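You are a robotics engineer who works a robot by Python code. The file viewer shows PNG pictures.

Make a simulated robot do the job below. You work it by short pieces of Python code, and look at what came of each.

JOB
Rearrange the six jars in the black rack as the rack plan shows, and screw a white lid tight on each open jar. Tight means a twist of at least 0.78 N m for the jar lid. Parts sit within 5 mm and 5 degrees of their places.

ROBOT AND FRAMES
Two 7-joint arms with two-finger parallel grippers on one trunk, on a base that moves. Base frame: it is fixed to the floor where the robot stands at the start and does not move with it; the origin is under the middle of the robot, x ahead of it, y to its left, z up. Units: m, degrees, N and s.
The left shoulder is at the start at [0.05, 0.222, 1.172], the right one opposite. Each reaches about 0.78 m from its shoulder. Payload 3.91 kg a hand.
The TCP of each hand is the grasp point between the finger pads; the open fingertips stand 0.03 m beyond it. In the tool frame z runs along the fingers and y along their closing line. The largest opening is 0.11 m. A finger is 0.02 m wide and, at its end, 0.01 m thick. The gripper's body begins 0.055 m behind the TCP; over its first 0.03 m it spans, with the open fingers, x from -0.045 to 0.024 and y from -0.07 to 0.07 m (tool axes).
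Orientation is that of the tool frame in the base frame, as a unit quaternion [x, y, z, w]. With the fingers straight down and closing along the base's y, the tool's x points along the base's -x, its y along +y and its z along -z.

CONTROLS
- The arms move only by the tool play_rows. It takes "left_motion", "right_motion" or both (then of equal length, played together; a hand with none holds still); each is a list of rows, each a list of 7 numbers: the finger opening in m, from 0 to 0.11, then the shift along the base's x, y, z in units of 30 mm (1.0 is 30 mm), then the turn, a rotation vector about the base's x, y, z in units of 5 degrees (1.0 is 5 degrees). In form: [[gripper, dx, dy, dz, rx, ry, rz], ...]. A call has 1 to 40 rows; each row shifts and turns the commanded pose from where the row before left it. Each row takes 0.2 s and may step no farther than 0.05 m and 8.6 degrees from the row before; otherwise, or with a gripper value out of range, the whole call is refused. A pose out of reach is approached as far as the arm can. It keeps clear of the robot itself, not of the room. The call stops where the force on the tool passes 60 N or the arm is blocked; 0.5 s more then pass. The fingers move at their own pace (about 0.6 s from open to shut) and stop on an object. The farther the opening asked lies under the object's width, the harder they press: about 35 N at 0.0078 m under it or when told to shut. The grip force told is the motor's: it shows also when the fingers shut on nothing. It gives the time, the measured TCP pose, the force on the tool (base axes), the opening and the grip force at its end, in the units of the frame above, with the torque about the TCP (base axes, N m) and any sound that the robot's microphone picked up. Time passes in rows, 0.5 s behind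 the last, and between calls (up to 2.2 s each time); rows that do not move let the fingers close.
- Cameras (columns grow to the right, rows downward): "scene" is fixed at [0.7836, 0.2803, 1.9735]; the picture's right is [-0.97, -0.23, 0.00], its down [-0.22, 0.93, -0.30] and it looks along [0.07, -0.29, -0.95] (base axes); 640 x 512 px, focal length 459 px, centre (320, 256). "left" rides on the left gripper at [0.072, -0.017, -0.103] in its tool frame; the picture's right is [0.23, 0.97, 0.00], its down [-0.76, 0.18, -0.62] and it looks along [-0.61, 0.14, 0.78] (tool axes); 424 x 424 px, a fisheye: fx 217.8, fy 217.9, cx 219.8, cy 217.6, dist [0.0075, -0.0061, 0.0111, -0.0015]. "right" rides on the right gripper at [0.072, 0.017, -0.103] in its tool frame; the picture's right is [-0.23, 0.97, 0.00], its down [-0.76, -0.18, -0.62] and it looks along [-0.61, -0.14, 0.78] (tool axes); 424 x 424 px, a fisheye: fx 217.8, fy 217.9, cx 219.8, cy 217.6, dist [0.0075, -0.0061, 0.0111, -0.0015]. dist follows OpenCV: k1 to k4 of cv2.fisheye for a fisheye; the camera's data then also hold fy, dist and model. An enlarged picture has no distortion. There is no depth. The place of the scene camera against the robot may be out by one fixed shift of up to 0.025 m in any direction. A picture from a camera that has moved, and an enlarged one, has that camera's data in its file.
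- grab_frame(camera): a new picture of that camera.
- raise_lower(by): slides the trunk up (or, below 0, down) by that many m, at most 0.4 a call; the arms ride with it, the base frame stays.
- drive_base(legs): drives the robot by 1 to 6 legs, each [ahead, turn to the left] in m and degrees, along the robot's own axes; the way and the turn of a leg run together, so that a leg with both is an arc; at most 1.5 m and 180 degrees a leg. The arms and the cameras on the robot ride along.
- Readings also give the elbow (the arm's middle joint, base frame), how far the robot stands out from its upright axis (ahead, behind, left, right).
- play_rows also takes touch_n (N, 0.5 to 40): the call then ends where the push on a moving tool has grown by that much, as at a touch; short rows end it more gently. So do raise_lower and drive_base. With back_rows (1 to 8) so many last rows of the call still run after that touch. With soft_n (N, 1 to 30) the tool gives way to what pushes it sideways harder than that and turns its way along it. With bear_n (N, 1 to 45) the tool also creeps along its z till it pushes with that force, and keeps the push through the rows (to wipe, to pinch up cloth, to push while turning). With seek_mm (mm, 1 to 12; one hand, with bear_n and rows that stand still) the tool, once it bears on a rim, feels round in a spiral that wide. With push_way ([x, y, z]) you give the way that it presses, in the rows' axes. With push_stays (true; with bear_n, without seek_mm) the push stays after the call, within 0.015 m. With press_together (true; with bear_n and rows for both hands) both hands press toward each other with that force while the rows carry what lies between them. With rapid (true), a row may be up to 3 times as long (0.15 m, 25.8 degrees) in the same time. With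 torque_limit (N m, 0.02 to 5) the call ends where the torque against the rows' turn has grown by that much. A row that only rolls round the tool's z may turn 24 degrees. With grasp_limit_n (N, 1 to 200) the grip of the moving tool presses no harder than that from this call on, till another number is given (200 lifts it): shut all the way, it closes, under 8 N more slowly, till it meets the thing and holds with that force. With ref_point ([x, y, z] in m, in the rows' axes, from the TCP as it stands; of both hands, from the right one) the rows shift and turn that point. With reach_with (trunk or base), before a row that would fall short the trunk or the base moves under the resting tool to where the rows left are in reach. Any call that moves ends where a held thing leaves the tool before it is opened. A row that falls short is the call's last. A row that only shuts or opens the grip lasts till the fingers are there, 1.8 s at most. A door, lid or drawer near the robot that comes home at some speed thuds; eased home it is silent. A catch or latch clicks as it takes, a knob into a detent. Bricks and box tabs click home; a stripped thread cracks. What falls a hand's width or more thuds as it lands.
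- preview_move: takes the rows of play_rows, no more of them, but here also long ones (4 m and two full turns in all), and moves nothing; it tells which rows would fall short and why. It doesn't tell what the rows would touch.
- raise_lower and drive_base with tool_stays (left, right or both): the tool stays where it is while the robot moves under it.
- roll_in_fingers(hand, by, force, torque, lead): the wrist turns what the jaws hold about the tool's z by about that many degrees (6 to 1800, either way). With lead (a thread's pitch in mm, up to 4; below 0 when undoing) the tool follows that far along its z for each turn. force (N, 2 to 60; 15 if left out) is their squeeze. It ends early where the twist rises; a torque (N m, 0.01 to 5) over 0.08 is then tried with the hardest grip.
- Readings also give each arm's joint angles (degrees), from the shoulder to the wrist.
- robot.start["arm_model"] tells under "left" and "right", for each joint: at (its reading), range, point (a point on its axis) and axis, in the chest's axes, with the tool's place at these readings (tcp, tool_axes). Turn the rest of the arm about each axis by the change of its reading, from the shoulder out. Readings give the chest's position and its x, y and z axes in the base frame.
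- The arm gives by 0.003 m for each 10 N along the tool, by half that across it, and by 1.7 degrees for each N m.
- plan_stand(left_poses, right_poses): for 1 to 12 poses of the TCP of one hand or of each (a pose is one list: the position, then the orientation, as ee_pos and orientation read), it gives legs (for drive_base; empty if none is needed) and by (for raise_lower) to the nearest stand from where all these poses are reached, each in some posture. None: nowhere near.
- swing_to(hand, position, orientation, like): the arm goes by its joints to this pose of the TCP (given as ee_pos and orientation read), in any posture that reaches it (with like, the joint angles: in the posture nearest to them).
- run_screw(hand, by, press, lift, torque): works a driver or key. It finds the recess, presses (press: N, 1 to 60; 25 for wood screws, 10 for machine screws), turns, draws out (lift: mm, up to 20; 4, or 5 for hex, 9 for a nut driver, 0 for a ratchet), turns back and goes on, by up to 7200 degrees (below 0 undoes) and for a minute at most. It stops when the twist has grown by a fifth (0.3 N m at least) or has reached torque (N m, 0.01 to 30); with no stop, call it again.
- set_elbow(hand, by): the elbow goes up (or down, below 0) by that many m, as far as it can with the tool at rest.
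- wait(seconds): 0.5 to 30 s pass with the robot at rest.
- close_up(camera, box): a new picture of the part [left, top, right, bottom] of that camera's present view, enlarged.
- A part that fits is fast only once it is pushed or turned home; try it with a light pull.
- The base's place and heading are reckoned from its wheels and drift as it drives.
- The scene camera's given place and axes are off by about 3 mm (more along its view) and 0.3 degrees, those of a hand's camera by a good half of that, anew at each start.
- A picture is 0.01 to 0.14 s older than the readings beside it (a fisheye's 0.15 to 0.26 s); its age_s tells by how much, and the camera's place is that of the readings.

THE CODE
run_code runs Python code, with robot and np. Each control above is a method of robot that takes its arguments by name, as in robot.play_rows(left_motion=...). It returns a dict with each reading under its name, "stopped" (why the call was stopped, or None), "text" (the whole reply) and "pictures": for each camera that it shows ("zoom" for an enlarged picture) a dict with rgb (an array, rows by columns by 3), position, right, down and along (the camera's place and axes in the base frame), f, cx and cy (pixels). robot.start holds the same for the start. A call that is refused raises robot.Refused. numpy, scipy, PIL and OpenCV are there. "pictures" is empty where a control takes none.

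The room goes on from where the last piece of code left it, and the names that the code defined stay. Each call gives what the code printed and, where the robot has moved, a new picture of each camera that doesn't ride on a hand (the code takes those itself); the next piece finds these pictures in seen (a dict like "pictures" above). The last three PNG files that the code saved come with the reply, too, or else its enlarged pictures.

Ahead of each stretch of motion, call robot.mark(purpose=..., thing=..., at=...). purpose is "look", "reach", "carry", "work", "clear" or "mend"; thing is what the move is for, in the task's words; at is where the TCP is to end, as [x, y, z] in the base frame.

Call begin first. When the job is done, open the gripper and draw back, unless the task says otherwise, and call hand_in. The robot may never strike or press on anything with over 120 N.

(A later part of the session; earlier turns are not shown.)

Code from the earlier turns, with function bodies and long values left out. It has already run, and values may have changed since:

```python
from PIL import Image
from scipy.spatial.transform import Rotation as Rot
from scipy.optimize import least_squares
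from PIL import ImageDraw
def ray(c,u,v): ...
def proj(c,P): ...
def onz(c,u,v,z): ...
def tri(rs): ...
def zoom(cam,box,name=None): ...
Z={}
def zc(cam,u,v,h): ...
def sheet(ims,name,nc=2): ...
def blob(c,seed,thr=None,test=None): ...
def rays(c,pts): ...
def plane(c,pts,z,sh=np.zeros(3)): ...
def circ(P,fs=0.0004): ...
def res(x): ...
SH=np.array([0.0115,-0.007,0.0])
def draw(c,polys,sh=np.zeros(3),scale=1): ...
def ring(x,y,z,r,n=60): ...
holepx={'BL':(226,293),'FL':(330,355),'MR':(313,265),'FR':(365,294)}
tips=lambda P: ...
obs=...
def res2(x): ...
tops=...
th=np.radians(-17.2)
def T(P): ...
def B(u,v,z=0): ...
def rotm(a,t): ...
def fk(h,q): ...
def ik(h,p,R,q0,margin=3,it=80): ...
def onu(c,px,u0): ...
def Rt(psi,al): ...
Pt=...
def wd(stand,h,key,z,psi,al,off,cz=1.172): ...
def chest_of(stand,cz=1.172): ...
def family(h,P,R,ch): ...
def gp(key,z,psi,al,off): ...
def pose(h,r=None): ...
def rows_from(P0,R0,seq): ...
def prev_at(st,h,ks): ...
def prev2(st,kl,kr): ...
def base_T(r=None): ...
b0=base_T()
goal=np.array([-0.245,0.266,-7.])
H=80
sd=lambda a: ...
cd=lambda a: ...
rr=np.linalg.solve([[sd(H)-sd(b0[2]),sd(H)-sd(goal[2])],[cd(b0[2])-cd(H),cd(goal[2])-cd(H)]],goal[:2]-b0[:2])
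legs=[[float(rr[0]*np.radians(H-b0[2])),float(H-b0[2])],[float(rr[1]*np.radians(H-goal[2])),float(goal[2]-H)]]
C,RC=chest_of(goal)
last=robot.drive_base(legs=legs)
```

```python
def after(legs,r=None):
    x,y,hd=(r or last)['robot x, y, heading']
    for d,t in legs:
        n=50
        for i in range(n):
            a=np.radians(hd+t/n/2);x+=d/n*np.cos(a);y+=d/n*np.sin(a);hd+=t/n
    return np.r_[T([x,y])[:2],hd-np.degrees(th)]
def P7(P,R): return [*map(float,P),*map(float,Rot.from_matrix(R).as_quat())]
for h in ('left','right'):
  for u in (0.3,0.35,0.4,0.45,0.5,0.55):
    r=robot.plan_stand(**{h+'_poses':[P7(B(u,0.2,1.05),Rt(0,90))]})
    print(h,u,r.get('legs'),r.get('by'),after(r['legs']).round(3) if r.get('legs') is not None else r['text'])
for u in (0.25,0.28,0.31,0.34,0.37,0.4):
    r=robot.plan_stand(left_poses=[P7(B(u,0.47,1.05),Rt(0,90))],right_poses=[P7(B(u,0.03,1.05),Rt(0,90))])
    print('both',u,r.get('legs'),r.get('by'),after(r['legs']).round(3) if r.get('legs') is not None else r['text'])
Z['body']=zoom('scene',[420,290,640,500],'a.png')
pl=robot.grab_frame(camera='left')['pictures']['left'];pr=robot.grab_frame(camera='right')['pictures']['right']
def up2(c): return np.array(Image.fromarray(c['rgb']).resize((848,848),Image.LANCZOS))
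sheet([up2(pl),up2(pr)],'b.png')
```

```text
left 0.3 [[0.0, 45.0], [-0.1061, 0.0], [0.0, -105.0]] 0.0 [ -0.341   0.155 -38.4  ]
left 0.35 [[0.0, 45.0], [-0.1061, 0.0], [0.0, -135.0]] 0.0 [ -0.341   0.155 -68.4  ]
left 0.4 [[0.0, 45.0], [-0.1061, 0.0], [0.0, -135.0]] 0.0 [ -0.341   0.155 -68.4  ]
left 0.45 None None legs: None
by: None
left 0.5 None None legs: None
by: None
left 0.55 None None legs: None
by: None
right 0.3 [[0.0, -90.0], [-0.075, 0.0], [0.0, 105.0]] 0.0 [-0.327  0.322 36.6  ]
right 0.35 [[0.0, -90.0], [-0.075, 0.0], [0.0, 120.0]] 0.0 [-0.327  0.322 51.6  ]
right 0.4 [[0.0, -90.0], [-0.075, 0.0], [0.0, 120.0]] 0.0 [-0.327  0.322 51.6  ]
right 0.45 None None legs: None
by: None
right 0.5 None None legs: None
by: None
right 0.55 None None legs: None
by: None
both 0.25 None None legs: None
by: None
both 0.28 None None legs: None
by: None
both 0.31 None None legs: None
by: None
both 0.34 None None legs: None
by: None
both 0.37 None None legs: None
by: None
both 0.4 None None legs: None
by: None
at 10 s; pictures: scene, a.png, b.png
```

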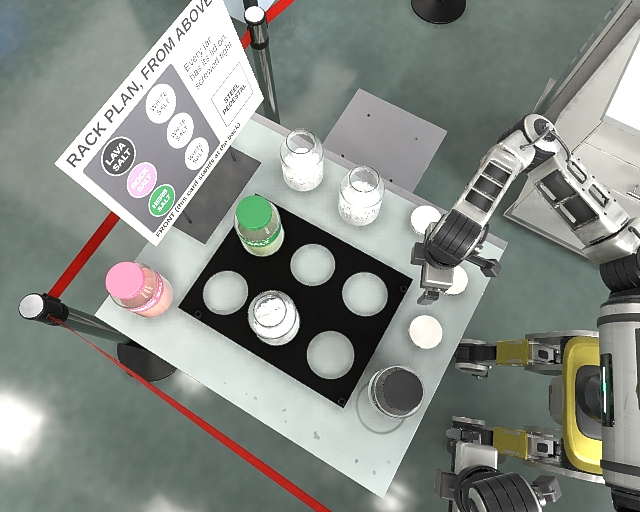

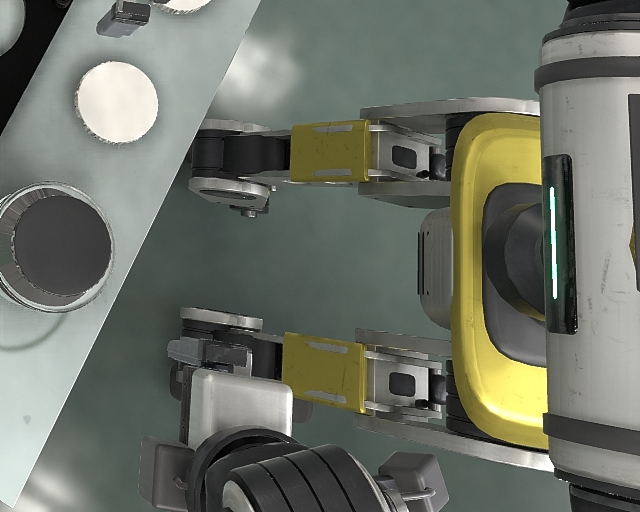

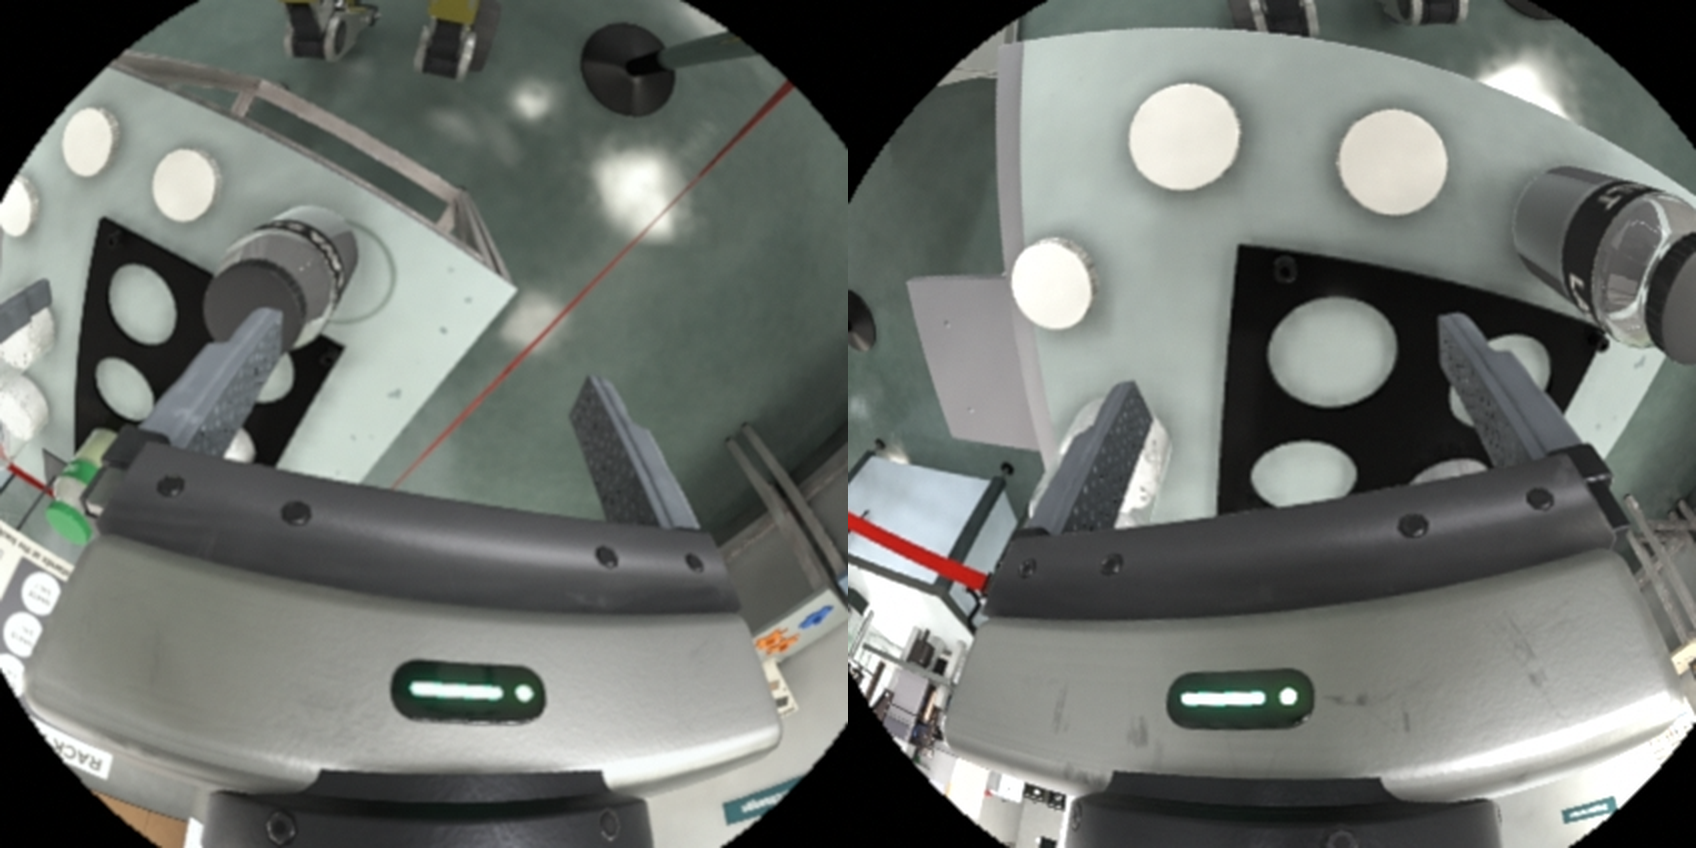

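```python
from scipy.ndimage import map_coordinates,gaussian_filter
W={k:B(*v)[:2] for k,v in Pt.items()}
def zoom_at(cam,P,rad,full=None):
    c=full or robot.grab_frame(camera=cam)['pictures'][cam]
    q=proj(c,ring(P[0],P[1],P[2],rad,24)-(SH if cam=='scene' else 0))
    H,Wd=c['rgb'].shape[:2];lo=q.min(0);hi=q.max(0);m=(lo+hi)/2;h=max((hi-lo).max()/2,34)
    return zoom(cam,[max(0,m[0]-h),max(0,m[1]-h),min(Wd,m[0]+h),min(H,m[1]+h)])
def edges(c,P,r,sign,span=0.006,n=120,sh=np.zeros(3),ch=None,ming=6):
    "radial search on the plane z=P[2]; sign=-1: bright inside"
    g=c['rgb'].astype(float);g=g.mean(2) if ch is None else g@np.array(ch,float)
    g=gaussian_filter(g,0.8);H,Wd=g.shape;out=[]
    for a in np.linspace(0,2*np.pi,n,endpoint=False):
        d=np.array([np.cos(a),np.sin(a),0]);q=proj(c,np.array([P+d*(r-span),P+d*(r+span)])-sh)
        if q.min()<2 or q[:,0].max()>Wd-3 or q[:,1].max()>H-3: continue
        L=np.linalg.norm(q[1]-q[0]);m=int(L*4)+2;qq=np.linspace(q[0],q[1],m)
        v=map_coordinates(g,[qq[:,1],qq[:,0]],order=1);gr=np.gradient(gaussian_filter(v,2))*4*sign;i=gr.argmax()
        if gr[i]>ming and 1<i<m-2: out.append(qq[i])
    return np.array(out)
OBS=[]
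def addobs(c,cam,stand,key,kind,pts,Rtool=None):
    OBS.append(dict(o=c['position'].copy(),D=rays(c,pts),cam=cam,stand=stand,key=key,kind=kind,R=Rtool if cam=='scene' or Rtool is not None else pose(cam)[1],t=last['clock']))
def mark_pts(c,pts):
    im=Image.fromarray(c['rgb']);d=ImageDraw.Draw(im)
    for a in pts: d.ellipse([a[0]-1,a[1]-1,a[0]+1,a[1]+1],fill=(255,0,0))
    return np.array(im)
ZP=(0.899,0.905)
def meas_lid(c,xy,sh=np.zeros(3),z=0.913,span=0.008,ch=None,sign=-1):
    P=np.r_[xy,z]
    for sp in (span,0.002):
        pts=edges(c,P,0.0373,sign,sp,sh=sh,ch=ch);x,inl=circ(plane(c,pts,z,sh),0.0004);P[:2]=x[:2]
    return x,pts[inl]
def meas_hole(c,xy,sh=np.zeros(3),span=0.01):
    pts=edges(c,np.r_[xy,0.902],0.0525,-1,span,sh=sh,ming=12)
    A=plane(c,pts,ZP[0],sh)[:,:2];Bb=plane(c,pts,ZP[1],sh)[:,:2]
    f=lambda x:np.maximum(np.linalg.norm(A-x[:2],axis=1),np.linalg.norm(Bb-x[:2],axis=1))-x[2]
    x0,_=circ((A+Bb)/2,0.0015)
    x=least_squares(f,x0,loss='cauchy',f_scale=0.0003).x
    return x,pts[abs(f(x))<0.0008]
R0t={h:pose(h,robot.start)[1] for h in('left','right')}
for k in ('L1','L2','L3'):
    for suf,cam in(('','scene'),('l','left'),('r','right')):
        x,pts=meas_lid(Z[k+suf],W[k],SH if cam=='scene' else np.zeros(3),span=0.004);addobs(Z[k+suf],cam,0,k,'lid',pts,R0t.get(cam));OBS[-1]['t']=0;print(k,cam,x,len(pts))
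for k in holepx:
    x,pts=meas_hole(Z[k],W[k],SH);addobs(Z[k],'scene',0,k,'hole',pts);print(k,x,len(pts))
ims=[]
for cam,ks in(('right',['L1','L2','L3','FR','MR']),('left',['L2','L3','FR','MR'])):
    for k in ks:
        lid=k[0]=='L'
        c=zoom_at(cam,np.r_[W[k],0.91],0.055 if lid else 0.07)
        x,pts=(meas_lid if lid else meas_hole)(c,W[k]);addobs(c,cam,1,k,'lid' if lid else 'hole',pts);print(cam,k,x,x[:2]-W[k],len(pts));ims.append(mark_pts(c,pts))
sheet(ims,'a.png',3)
Z['lav1l']=zoom('left',[95,95,190,185]);Z['lav1r']=zoom('right',[325,75,424,195]);Z['gr1l']=zoom('left',[10,205,80,280])
sheet([Z['lav1l']['rgb'],Z['lav1r']['rgb'],Z['gr1l']['rgb']],'b.png',3)
Z['rh1']=zoom('scene',[400,220,510,310],'c.png');RH1=pose('right')
```

```text
L1 scene [ 0.6349 -0.2044  0.0381] 107
L1 left [ 0.6347 -0.2037  0.0379] 117
L1 right [ 0.6353 -0.2028  0.0378] 110
L2 scene [ 0.5523 -0.0682  0.038 ] 108
L2 left [ 0.5519 -0.068   0.038 ] 66
L2 right [ 0.5529 -0.0676  0.0377] 62
L3 scene [0.5921 0.0703 0.038 ] 108
L3 left [0.591  0.0701 0.038 ] 116
L3 right [0.5924 0.0704 0.0378] 88
BL [1.0707 0.0844 0.054 ] 115
FL [0.7944 0.1699 0.0543] 119
MR [ 0.8841 -0.0304  0.0541] 118
FR [0.7458 0.0123 0.0541] 115
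right L1 [ 0.6325 -0.2065  0.0378] [-0.002 -0.003] 107
right L2 [ 0.5502 -0.0714  0.0378] [-0.0018 -0.0039] 107
right L3 [0.5896 0.0664 0.0377] [-0.0016 -0.0039] 106
right FR [0.7422 0.0089 0.0534] [-0.0045 -0.0046] 107
right MR [ 0.88   -0.0334  0.0528] [-0.0039 -0.0046] 69
left L2 [ 0.5489 -0.0706  0.0378] [-0.0031 -0.0031] 114
left L3 [0.5882 0.0671 0.0378] [-0.003  -0.0032] 111
left FR [0.7418 0.0099 0.0529] [-0.0049 -0.0036] 101
left MR [ 0.8793 -0.0326  0.0523] [-0.0046 -0.0038] 89
at 10 s; pictures: a.png, b.png, c.png
```

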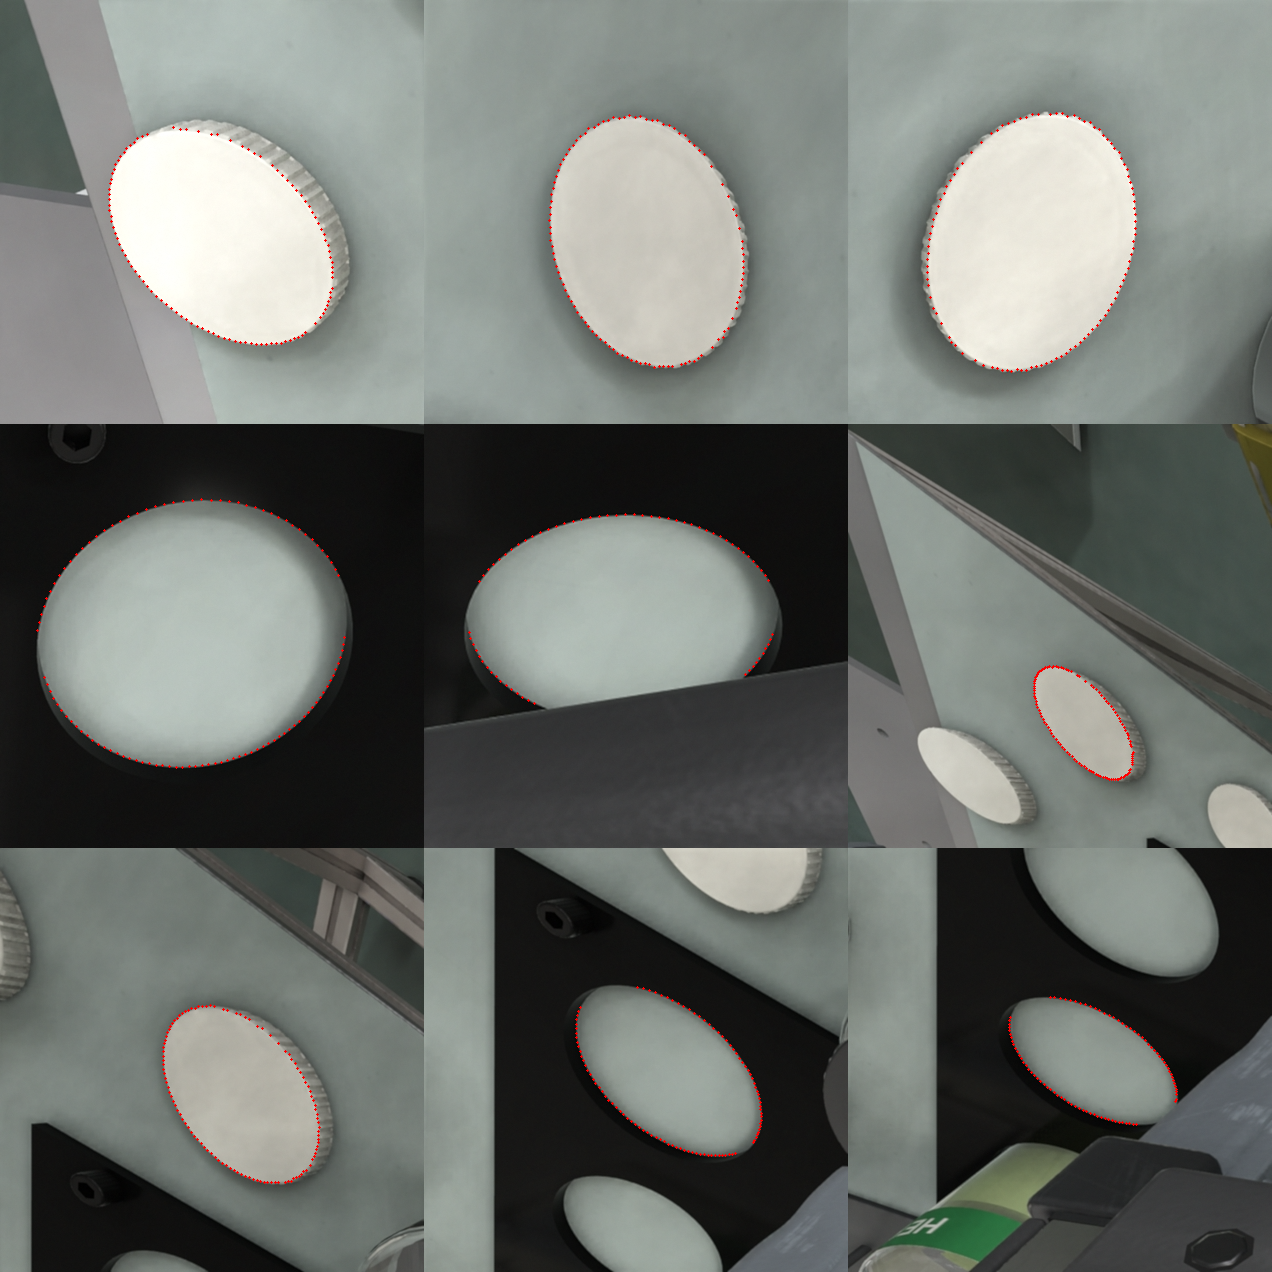

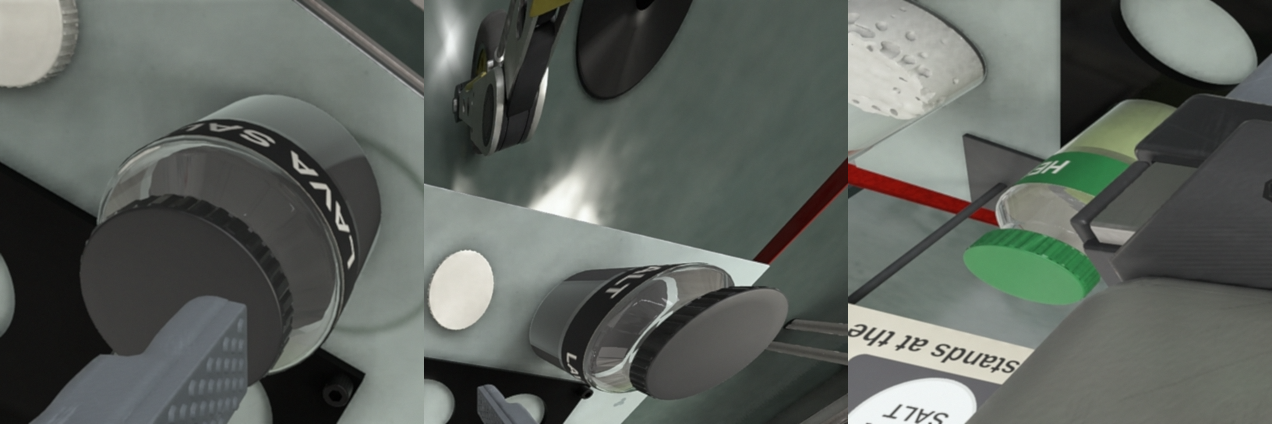

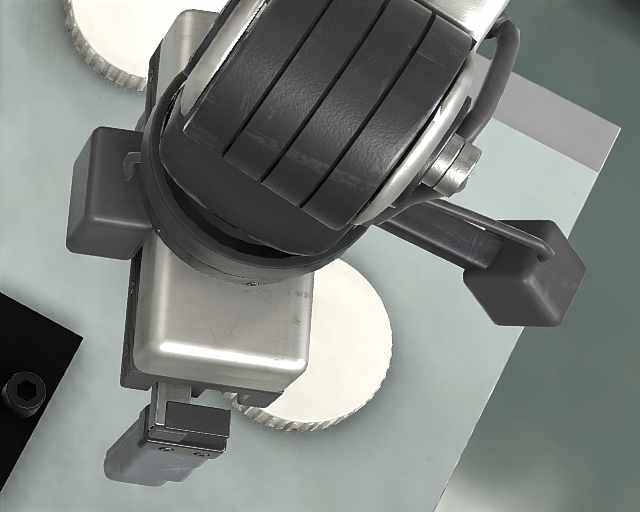

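```python
GRID={'FR':(0,0),'MR':(1,0),'BR':(2,0),'FL':(0,1),'ML':(1,1),'BL':(2,1)}
PR={'L1':(W['L1'],.05),'L2':(W['L2'],.05),'L3':(W['L3'],.05),'lava':(W['lava'],.05),'pink':(W['pink'],.05),'green':(W['BR'],.05),'wA':(W['ML'],.05),'wB':(W['wB'],.05),'wC':(W['wC'],.05),
 'rack':(W['FR'],.05),'ang':([th],.05),'pitch':([.1438,.164],.01),'zl':([.913],.02),'rl':([.0378],.01),'zp':([.902,.91],.02),'rh':([.0535],.01),'ztop':([1.056],.02),'zrim':([1.053],.02),'rn':([.0338],.01),
 'scene_t':(SH,.015),'scene_r':([0,0,0],.005),'left_t':([0,0,0],.0015),'left_r':([0,0,0],.003),'right_t':([0,0,0],.0015),'right_r':([0,0,0],.003),'st1':([0,0,0],.02)}
PIV=np.array([.85,0.05,0])
def hole_xy(E,k):
    a=E['ang'][0];i,j=GRID[k];return E['rack']+i*E['pitch'][0]*np.array([np.cos(a),np.sin(a)])+j*E['pitch'][1]*np.array([-np.sin(a),np.cos(a)])
def to_world(E,st,P,vec=False):
    if st==0: return P
    d=E['st%d'%st];Rz=rotm([0,0,1],d[2])
    return P@Rz.T if vec else (P-PIV)@Rz.T+PIV+[d[0],d[1],0]
def to_odo(E,st,P):
    if st==0: return P
    d=E['st%d'%st];Rz=rotm([0,0,1],d[2]);return (P-PIV-[d[0],d[1],0])@Rz+PIV
def corr(E,ob):
    o,D=ob['o'],ob['D']
    if ob['cam']=='scene': return o+E['scene_t'],Rot.from_rotvec(E['scene_r']).apply(D)
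    R=ob['R'];o=o+R@E[ob['cam']+'_t'];D=Rot.from_rotvec(R@E[ob['cam']+'_r']).apply(D)
    k='v%s%.1f'%(ob['cam'],ob['t'])
    o=o+E[k+'t'];D=Rot.from_rotvec(E[k+'r']).apply(D)
    return to_world(E,ob['stand'],o),to_world(E,ob['stand'],D,True)
def obres(E,ob):
    o,D=corr(E,ob);pl_=lambda z:(o+D*((z-o[2])/D[:,2])[:,None])[:,:2]
    if ob['kind']=='pt':
        X=to_world(E,ob['stand'],ob['X'])-o;return (X-D*(X*D).sum(1)[:,None]).ravel()
    if ob['kind']=='hole':
        c=hole_xy(E,ob['key']);return np.maximum(np.linalg.norm(pl_(E['zp'][0])-c,axis=1),np.linalg.norm(pl_(E['zp'][1])-c,axis=1))-E['rh'][0]
    z,r={'lid':('zl','rl'),'top':('ztop','rl'),'rim':('zrim','rn')}[ob['kind']]
    return np.linalg.norm(pl_(E[z][0])-E[ob['key']],axis=1)-E[r][0]
E={}
def ba(show=True):
    global E
    for ob in OBS:
        if ob['cam']!='scene':
            k='v%s%.1f'%(ob['cam'],ob['t']);PR.setdefault(k+'t',([0,0,0],.0003));PR.setdefault(k+'r',([0,0,0],.0007))
    ks=list(PR);x0=np.concatenate([np.array(PR[k][0],float) for k in ks]);sg=np.concatenate([np.full(len(PR[k][0]),PR[k][1]) for k in ks]);ix=np.cumsum([0]+[len(PR[k][0]) for k in ks])
    un=lambda x:{k:x[ix[i]:ix[i+1]] for i,k in enumerate(ks)}
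    def f(x):
        E=un(x);out=[(x-x0)/sg]
        for ob in OBS:
            r=obres(E,ob);out.append(r/ob.get('sig',0.00012*np.sqrt(len(r))))
        return np.concatenate(out)
    xs=np.concatenate([np.array(E.get(k,PR[k][0]),float) for k in ks])
    s=least_squares(f,xs,x_scale=sg,max_nfev=12);E=un(s.x);sd_=un(np.sqrt(np.diag(np.linalg.inv(s.jac.T@s.jac))))
    if show:
        for k in ks:
            if k[0]!='v':print(k,E[k],(sd_[k]*1000).round(1))
    print('cost',s.cost,[(ob['cam'][0],ob['key'],round(float(np.sqrt((obres(E,ob)**2).mean())*1000),2)) for ob in OBS if np.sqrt((obres(E,ob)**2).mean())>0.0004])
ims=[]
for k,c,cam,st,ch,sg in (('pink',Z['pink'],'scene',0,[1,-1,0.3],-1),('green',Z['green'],'scene',0,[-1,1.2,0],-1),('green',Z['gr1l'],'left',1,[-1,1,0],-1)):
    x,pts=meas_lid(c,PR[k][0],SH if cam=='scene' else np.zeros(3),z=1.056,span=.007 if cam!='scene' else .003,ch=ch,sign=sg);print(k,cam,x,len(pts));ims.append(mark_pts(c,pts)[:424,:424]);
    if cam=='scene': addobs(c,cam,st,k,'top',pts)
addobs(Z['lava'],'scene',0,'lava','top',tops['lava']);OBS[-1]['sig']=.0005
addobs(Z['lav1l'],'left',1,'lava','top',[(80,272),(88,315),(110,350),(160,208),(215,223),(265,275),(281,330)]);OBS[-1]['sig']=.0006
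addobs(Z['lav1r'],'right',1,'lava','top',[(787-424,305),(770-424,345),(720-424,388),(675-424,399),(646-424,378),(690-424,316),(755-424,288)]);OBS[-1]['sig']=.0007
for k in('wB','wC'): addobs(Z[k],'scene',0,k,'rim',obs[k]['rim']);OBS[-1]['sig']=.0004
addobs(Z['wA'],'scene',0,'wA','rim',[(194,730-512),(297,624-512),(398,725-512),(295,826-512)]);OBS[-1]['sig']=.0004
ba()
sheet(ims,'a.png',3)
```

```text
pink scene [1.2426 0.1327 0.0382] 70
green scene [ 1.0232 -0.074   0.0382] 78
green left [ 1.0232 -0.079   0.0385] 61
L1 [ 0.6341 -0.2028] [2.2 1.7]
L2 [ 0.5515 -0.0676] [1.8 1.3]
L3 [0.5907 0.0701] [2.  1.3]
lava [0.6424 0.2176] [2.3 1.8]
pink [1.2343 0.1347] [5.5 2.3]
green [ 1.0183 -0.07  ] [4.3 1.8]
wA [0.9297 0.1274] [4.5 3.5]
wB [ 0.9633 -0.2638] [ 5.1 11.2]
wC [ 0.8043 -0.2045] [3.1 9.9]
rack [0.7438 0.0129] [2.7 1.4]
ang [-0.2967] [2.2]
pitch [0.1437 0.1638] [0.9 1. ]
zl [0.9134] [2.4]
rl [0.0378] [0.2]
zp [0.8976 0.9076] [2.5 2.4]
rh [0.0541] [0.3]
ztop [1.0613] [1.7]
zrim [1.0529] [18.9]
rn [0.0337] [0.7]
scene_t [ 0.0101 -0.0094 -0.0056] [3.5 2.9 4.4]
scene_r [0.0015 0.0015 0.0027] [2.  1.8 2.1]
left_t [-0.0011 -0.0004  0.0004] [1.1 1.4 1.1]
left_r [0.0005 0.0015 0.0003] [1.2 1.2 1.9]
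right_t [ 0.0011  0.0004 -0.0004] [1.1 1.4 1.1]
right_r [ 0.0012  0.0001 -0.0006] [1.1 1.2 2. ]
st1 [0.0022 0.0039 0.0008] [1.4 1.2 1.3]
cost 62.755743496514434 [('s', 'lava', 0.43), ('l', 'lava', 0.46), ('r', 'lava', 2.13)]
at 10 s; pictures: a.png
```

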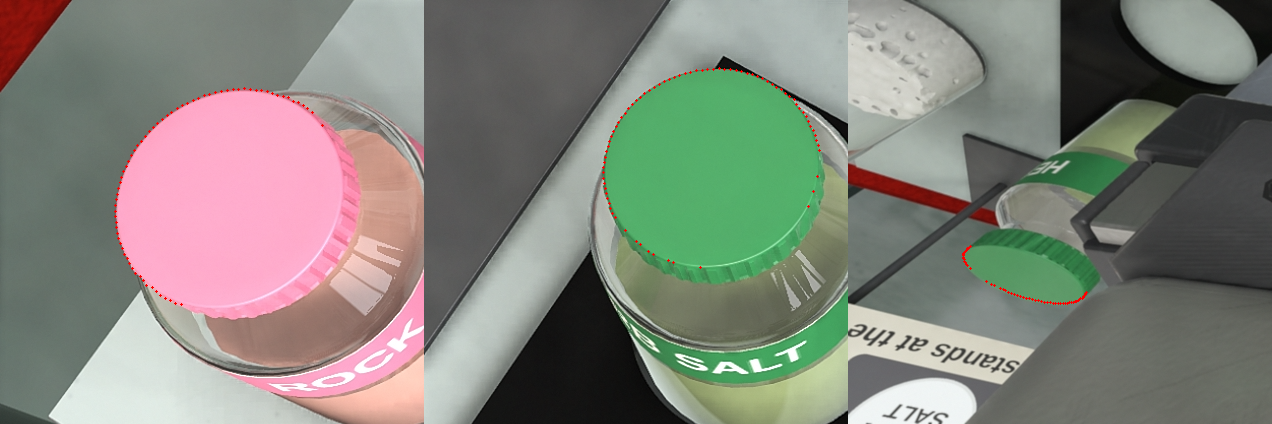

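```python
OBS[:]=[o for o in OBS if not(o['cam']=='right' and o['key']=='lava')]
PR['zrim']=([1.054],.002)
ba(False);print({k:E[k] for k in('ztop','zp','zl','rack','wA','pink','green','lava','scene_t')},[(k,hole_xy(E,k)) for k in GRID])
for zz in(1.028,1.031,1.034,1.037): print(zz,proj(Z['wB'],ring(.9657,-.267,zz,.0339)-SH)[:,1].max(),proj(Z['wB'],ring(.9657,-.267,zz,.031)-SH)[:,1].min())
def wp(P,psi,al,g,off=0.0): return np.r_[P,psi,al,g,off]
def wpose(w):
    R=Rt(w[3],w[4]);return w[5],w[:3]-w[6]*R[:,2],R
def cur(h,near=0,g=None,off=0.0):
    P,R=pose(h);y=R[:,1];psi=np.degrees(np.arctan2(y[0],-y[1])-th);psi+=360*round((near-psi)/360)
    d=np.array([np.cos(np.radians(psi)+th),np.sin(np.radians(psi)+th),0]);al=np.degrees(np.arctan2(-R[2,2],R[:,2]@d))
    return wp(P+off*R[:,2],psi,al,GR[h] if g is None else g,off)
GR={'left':.11,'right':.11}
def curve(ws,rad=0.04):
    ws=[np.array(w,float) for w in ws];dist=lambda a,b:max(np.linalg.norm(a[:3]-b[:3]),np.hypot(a[3]-b[3],a[4]-b[4])*0.002,1e-6)
    rads=rad if hasattr(rad,'__len__') else [rad]*len(ws)
    out=[ws[0]]
    for i in range(1,len(ws)):
        if i==len(ws)-1: out+=list(np.linspace(out[-1],ws[i],60)[1:]);break
        a=ws[i]+(ws[i-1]-ws[i])*min(rads[i-1]/dist(ws[i-1],ws[i]),0.5);b=ws[i]+(ws[i+1]-ws[i])*min(rads[i-1]/dist(ws[i+1],ws[i]),0.5)
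        out+=list(np.linspace(out[-1],a,60)[1:]);out+=[(1-t)**2*a+2*t*(1-t)*ws[i]+t*t*b for t in np.linspace(0,1,30)[1:]]
    return np.array(out)
def timed(ws,v=0.04,w=7.5,rad=0.04,n=None,ramp=2.0):
    C=curve(ws,rad);P=np.array([wpose(c)[1] for c in C])
    ds=np.maximum(np.linalg.norm(np.diff(P,axis=0),axis=1)/v,np.hypot(*np.diff(C[:,3:5],axis=0).T)/w)+1e-9;S=np.r_[0,np.cumsum(ds)]
    n0=max(int(np.ceil(S[-1]+ramp)),2);n=n or n0;r=min(ramp,n/2)
    t=np.arange(1,n+1.);f=np.where(t<r,t*t/(2*r),np.where(t>n-r,n-r-(n-t)**2/(2*r),t-r/2))/(n-r)
    return np.stack([np.interp(f*S[-1],S,C[:,j]) for j in range(C.shape[1])],1)
def mkrows(h,Q,start=None):
    P0,R0=start or pose(h);return rows_from(P0,R0,[wpose(q) for q in Q])
def show(r=None):
    r=r or last
    print('t',r['clock'],'stopped:',r['stopped'],'chest z',r['chest position'][2])
    for h in('left','right'):
        c=cur(h);print(' ',h,'T',T(c[:3]).round(4),'psi/al',c[3:5].round(1),'roll',round(np.degrees(np.arcsin(pose(h)[1][2,1])),2),'gap',r[h+'_finger_gap'],r[h+'_finger_force'],'F',r[h+'_wrist_force'],'M',r[h+'_wrist_torque'],'q',np.round(r[h+'_joint angles']),'elb',T(r[h+'_elbow']).round(2))
    known=('clock','left_','right_','trunk tr','robot x','stands','chest')
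    for l in r['text'].split('\n'):
        if not l.startswith(known):print('  >',l)
def plan(left=None,right=None,**k):
    Q={h:timed(ws,**k) for h,ws in(('left',left),('right',right)) if ws is not None};n=max(len(q) for q in Q.values());k['n']=n
    return {h+'_motion':mkrows(h,timed(ws,**k)) for h,ws in(('left',left),('right',right)) if ws is not None}
def play(kw,check=True,**opt):
    global last
    n=len(next(iter(kw.values())))
    for i in range(0,n,40):
        part={k:v[i:i+40] for k,v in kw.items()}
        if check:
            t=robot.preview_move(**part)['text']
            if 'every row is in reach' not in t: raise RuntimeError(t)
        last=robot.play_rows(**part,**opt)
        for k,v in part.items(): GR[k[:-7]]=v[-1][0]
        if last['stopped']: break
    show();return last
def prev_stand(st,h,ws):
    C,RC=chest_of(st);C0=np.array(last['chest position']);RC0=np.array(last['chest axes']).T
    Q=timed(ws,v=0.1,w=22);seq=[]
    for q in Q:
        g,P,R=wpose(q);seq.append((g,C0+RC0@RC.T@(P-C),RC0@RC.T@R))
    return len(Q),robot.preview_move(**{h+'_motion':rows_from(*pose(h),seq)[:40]})['text']
st2=(-.30,.44,90)
C,RC=chest_of(st2)
ws=[wp(C+RC@[.41,-.181,-.051],270,90,.11),wp(B(*Pt['ML'],1.1),80,90,.1,.03),wp(B(*Pt['ML'],1.037),80,90,.1,.03),wp(B(*Pt['FR'],1.07),30,90,.1,.03),wp(B(.4,.45,1.12),0,50,.1,.018),wp(B(*Pt['pink'],1.05),0,20,.1,.018),wp(B(*Pt['pink'],1.08),0,20,.1,.018),wp(B(*Pt['ML'],1.08),-5,20,.1,.018),wp(B(*Pt['ML'],1.05),-5,20,.1,.018),wp(B(*Pt['BR'],1.1),-10,50,.1,.018),wp(B(*Pt['BR'],1.05),-10,50,.1,.018),wp(B(*Pt['MR'],1.24),-10,50,.1,.018),wp(B(*Pt['FL'],1.24),30,50,.1,.018),wp(B(*Pt['FL'],1.05),50,50,.1,.018)]
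print(prev_stand(st2,'right',ws))
```

```text
cost 29.247213921767756 [('s', 'lava', 0.41), ('l', 'lava', 0.46)]
{'ztop': array([1.0614]), 'zp': array([0.8972, 0.9072]), 'zl': array([0.913]), 'rack': array([0.7443, 0.013 ]), 'wA': array([0.9303, 0.1279]), 'pink': array([1.2354, 0.135 ]), 'green': array([ 1.0191, -0.0699]), 'lava': array([0.6428, 0.2182]), 'scene_t': array([ 0.0101, -0.0085, -0.0047])} [('FR', array([0.7443, 0.013 ])), ('MR', array([ 0.882 , -0.0291])), ('BR', array([ 1.0196, -0.0712])), ('FL', array([0.7923, 0.1699])), ('ML', array([0.9299, 0.1278])), ('BL', array([1.0676, 0.0857]))]
1.028 255.0940348709447 105.48172545449825
1.031 251.12708214056954 101.18941354438186
1.034 247.1386245540441 96.87425500515087
1.037 243.12848676932254 92.53606694190626
(31, 'right hand would fall short: row 5, 6, 7, 8, 9, 10, 11, 12, 13, 14, 15, 16, 17, 18, 19, 20, 21, 22, 23, 24, 25, 26, 27, 28, 29, 30, 31 (row 5: joint 6 at its end (1 is at the shoulder); short by 0.066 m and 19.0 degrees; another posture of the arm reaches the last pose; with reach_with the robot looks for a place from which the rows are in reach)')
at 10 s; pictures: scene
```

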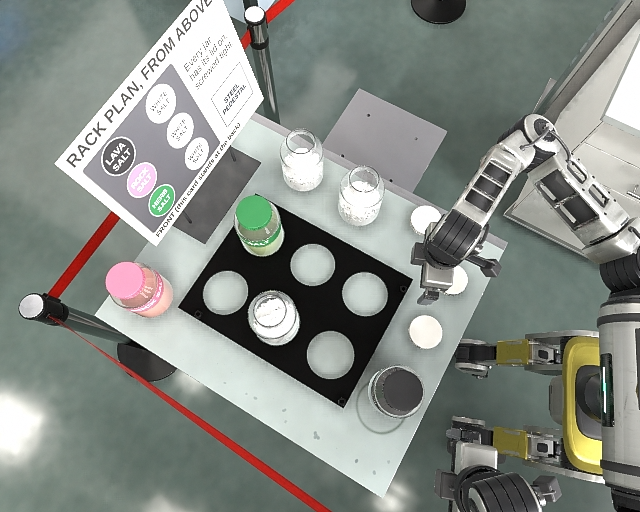

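```python
ST=1
def odo(key,z):
    xy=hole_xy(E,key) if key in GRID else E[key];return to_odo(E,ST,np.r_[xy,z])
def rel(st,w):
    C,RC=chest_of(st,last['chest position'][2]);C0=np.array(last['chest position']);RC0=np.array(last['chest axes']).T
    g,P,R=wpose(w);return (g,C0+RC0@RC.T@(P-C),RC0@RC.T@R)
s1=tuple(base_T());s2=(-.30,.44,90);s3=(-.30,.44,33)
hold=wp(B(.27,.36,1.13),25,40,.1,.02);hold2=wp(B(.30,.46,1.12),15,35,.1,.02)
chain=[(s1,wp(B(.24,.33,1.11),120,70,.1,.02)),(s1,wp(odo('wA',1.049),35,45,.1,.022)),(s1,wp(odo('FR',1.075),30,45,.1,.022)),(s1,hold),((-.3,.252,45),hold),((-.3,.252,68),hold),((-.3,.252,90),hold),((-.3,.35,90),hold),(s2,hold),
(s2,wp(B(.5,.5,1.09),5,22,.1,.018)),(s2,wp(odo('pink',1.052),3,20,.1,.018)),(s2,wp(odo('pink',1.08),3,20,.1,.018)),(s2,wp(odo('ML',1.08),5,20,.1,.018)),(s2,wp(odo('ML',1.052),5,20,.1,.018)),(s2,hold2),((-.3,.44,70),hold2),((-.3,.44,50),hold2),(s3,hold2),
(s3,wp(odo('green',1.052),5,45,.1,.02)),(s3,wp(odo('MR',1.24),10,45,.1,.02)),(s3,wp(odo('FL',1.24),70,45,.1,.02)),(s3,wp(odo('FL',1.052),70,45,.1,.02)),(s3,wp(odo('lava',1.1),110,45,.1,.02)),(s3,wp(odo('lava',1.052),120,45,.1,.02)),(s3,wp(B(.24,.59,1.09),70,45,.1,.02)),(s3,wp(B(.45,.59,1.09),40,45,.1,.02)),(s3,wp(odo('BL',1.052),35,45,.1,.02)),(s3,wp(odo('L3',1.1),100,80,.1,.03)),(s3,wp(odo('L3',.9),100,90,.1,.03)),(s3,wp(odo('L3',1.07),100,90,.1,.03)),(s3,wp(odo('FR',1.07),170,90,.1,.03))]
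print(len(chain),robot.preview_move(right_motion=rows_from(*pose('right'),[rel(*c) for c in chain]))['text'])
```

```text
Traceback (most recent call last):
  File "code21", line 13, in <module>
    print(len(chain),robot.preview_move(right_motion=rows_from(*pose('right'),[rel(*c) for c in chain]))['text'])
                     ~~~~~~~~~~~~~~~~~~^^^^^^^^^^^^^^^^^^^^^^^^^^^^^^^^^^^^^^^^^^^^^^^^^^^^^^^^^^^^^^^^^
Refused: row 23 goes too far
at 10 s; pictures: scene
```

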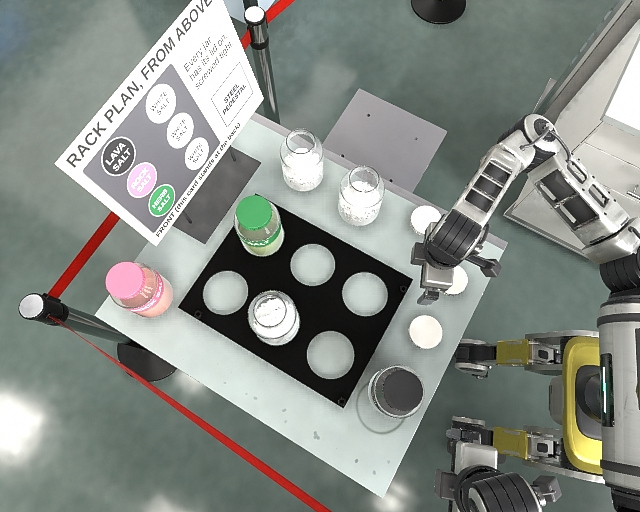

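```python
print(robot.preview_move(right_motion=rows_from(*pose('right'),[rel(*c) for c in chain[:21]]))['text'])
print(robot.preview_move(right_motion=rows_from(*pose('right'),[rel(*c) for c in chain[:2]+chain[17:]]))['text'])
for st,w in (chain[1],chain[3],chain[6],chain[8],chain[10],chain[13],chain[14]):
    F=family('right',*wpose(w)[1:],chest_of(st))
    print(np.round(st,2),T(w[:3]).round(2))
    for q,e in F[::3]: print('    ',q.round(),e.round(2))
```

```text
right hand would fall short: row 7, 8, 9, 10, 13, 14, 15, 16, 17 (row 7: joint 4 at its end (1 is at the shoulder); short by 0.162 m and 16.0 degrees; another posture of the arm reaches the last pose; with reach_with the robot looks for a place from which the rows are in reach)
right hand would fall short: row 14, 15 (row 14: joint 4 at its end (1 is at the shoulder); short by 0.075 m and 4.0 degrees; another posture of the arm reaches the last pose; with reach_with the robot looks for a place from which the rows are in reach)
[-0.3   0.25 21.6 ] [0.38 0.45 1.05]
     [ 116.    5. -140.   59.  -69.   29.   39.] [0.09 0.15 1.29]
     [ 103.   14. -110.   59.  -99.   45.   42.] [0.12 0.12 1.23]
     [  88.   15.  -80.   59. -121.   59.   36.] [0.12 0.12 1.17]
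     [  74.    9.  -50.   59. -143.   70.   24.] [0.11 0.14 1.1 ]
[-0.3   0.25 21.6 ] [0.27 0.36 1.13]
     [ 143.   20. -140.  106. -103.   40.   89.] [0.03 0.05 1.39]
     [ 121.   34. -110.  106. -115.   64.   78.] [0.09 0.01 1.3 ]
     [  96.   36.  -80.  106. -127.   82.   67.] [0.12 0.01 1.2 ]
     [  73.   26.  -50.  106. -144.   98.   51.] [0.12 0.05 1.1 ]
[-0.3   0.25 90.  ] [0.27 0.36 1.13]
[-0.3   0.44 90.  ] [0.27 0.36 1.13]
[-0.3   0.44 90.  ] [0.67 0.55 1.05]
     [ 121.  108. -110.   42. -151.   30.   51.] [0.21 0.43 1.13]
     [  17.  104.  -80.   42. -136.   12.  112.] [0.22 0.48 1.22]
[-0.3   0.44 90.  ] [0.38 0.45 1.05]
     [ -10.  141. -100.  132.  -20.  -63.   21.] [0.12 0.53 1.39]
[-0.3   0.44 90.  ] [0.3  0.46 1.12]
at 10 s; pictures: scene
```

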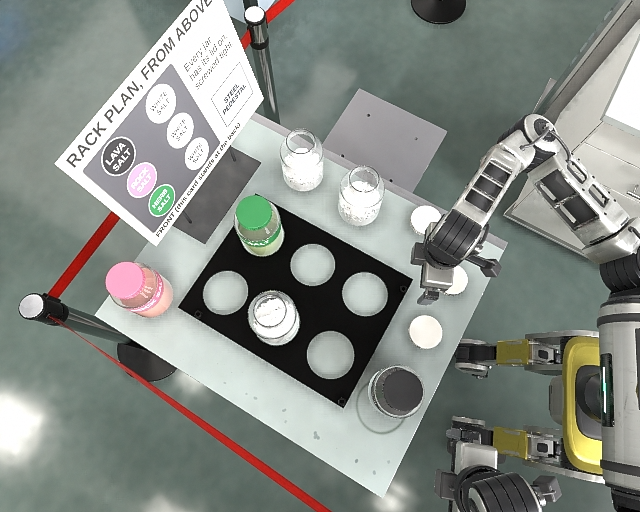

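```python
sa=(-.304,.247,90);sb=(-.304,.39,90);sc=(-.304,.247,27)
H1=wp(B(.36,.46,1.08),35,45,.1,.02);H2=wp(B(.46,.42,1.13),10,25,.1,.018);H3=wp(B(.36,.42,1.15),15,35,.1,.018)
chain=[(s1,wp(B(.24,.33,1.11),120,70,.1,.02)),(s1,wp(odo('wA',1.049),35,45,.1,.022)),(s1,wp(odo('FR',1.05),35,45,.1,.022)),(s1,wp(odo('lava',1.052),70,45,.1,.02)),(s1,H1),((-.3,.25,45),H1),((-.3,.25,68),H1),(sa,H1),(sa,wp(odo('BL',1.052),15,45,.1,.02)),(sa,H2),
(sb,wp(odo('pink',1.052),3,20,.1,.018)),(sb,wp(odo('pink',1.075),3,20,.1,.018)),(sb,wp(B(.55,.60,1.08),3,20,.1,.018)),(sb,wp(B(.39,.60,1.08),10,20,.1,.018)),(sa,wp(odo('ML',1.052),10,20,.1,.018)),(sa,H3),((-.304,.247,68),H3),((-.304,.247,45),H3),(sc,H3),
(sc,wp(odo('green',1.052),15,35,.1,.02)),(sc,wp(odo('MR',1.24),20,35,.1,.02)),(sc,wp(odo('FL',1.24),20,35,.1,.02)),(sc,wp(odo('FL',1.052),20,35,.1,.02)),(sc,wp(odo('L3',1.1),100,80,.1,.03)),(sc,wp(odo('L3',.9),150,90,.1,.03)),(sc,wp(odo('L3',1.07),170,90,.1,.03)),(sc,wp(odo('FR',1.07),210,90,.1,.03)),(sc,wp(odo('L2',1.07),150,90,.1,.03)),(sc,wp(odo('L2',.9),150,90,.1,.03)),(sc,wp(odo('L1',.9),150,90,.1,.03))]
print(robot.preview_move(right_motion=rows_from(*pose('right'),[rel(*c) for c in chain[:20]]))['text'])
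print(robot.preview_move(right_motion=rows_from(*pose('right'),[rel(*c) for c in chain[:2]+chain[18:]]))['text'])
```

```text
every row is in reach
every row is in reach
at 10 s; pictures: scene
```

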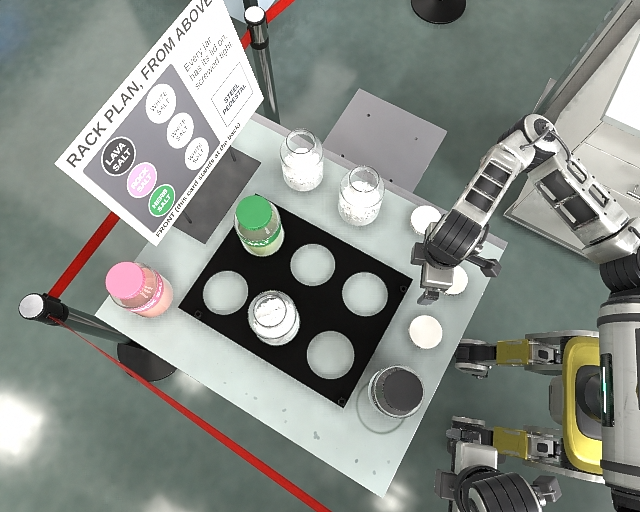

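```python
G=odo('wA',1.0495)
robot.mark(purpose='reach',thing='open white salt jar in the rack',at=wpose(wp(G,35,45,.1,.022))[1].round(3).tolist())
w0=cur('right',200,off=.022);zt=Rt(35,45)[:,2]
kw=plan(right=[w0,wp(G-0.085*zt,45,50,.095,.022),wp(G-0.05*zt,35,45,.095,.022)],w=8.3,rad=.02)
print(len(kw['right_motion']));play(kw)
pr=robot.grab_frame(camera='right')['pictures']['right'];Image.fromarray(up2(pr)).save('a.png')
c=zoom_at('right',odo('wA',1.04),.07);Z['wAr']=c
Image.fromarray(draw(c,[ring(*odo('wA',1.054),.0338),ring(*odo('wA',1.033),.0338),ring(*odo('wA',1.0095),.0516)],scale=2)).save('b.png')
```

```text
23
t 15.0 stopped: None chest z 1.1737
  left T [-0.0206  0.5447  1.2262] psi/al [-158.2   90. ] roll 0.0 gap 0.1101 0.0 F [0.0, -0.9, 0.3] M [0.02, -0.01, 0.03] q [ 120.   41.  -80.  101.  -60.  113. -112.] elb [-0.21  0.72  1.29]
  right T [0.3419 0.4236 1.1001] psi/al [35.3 44.9] roll -0.35 gap 0.0952 0.1 F [-1.0, 0.9, 0.0] M [0.01, -0.01, 0.0] q [ 106.   22. -105.   73. -104.   51.   48.] elb [0.12 0.08 1.25]
  > right joints allow a turn about the tool's z of: [130.0, -220.0]
  > stops so far: 1
at 15 s; pictures: scene, a.png, b.png
```

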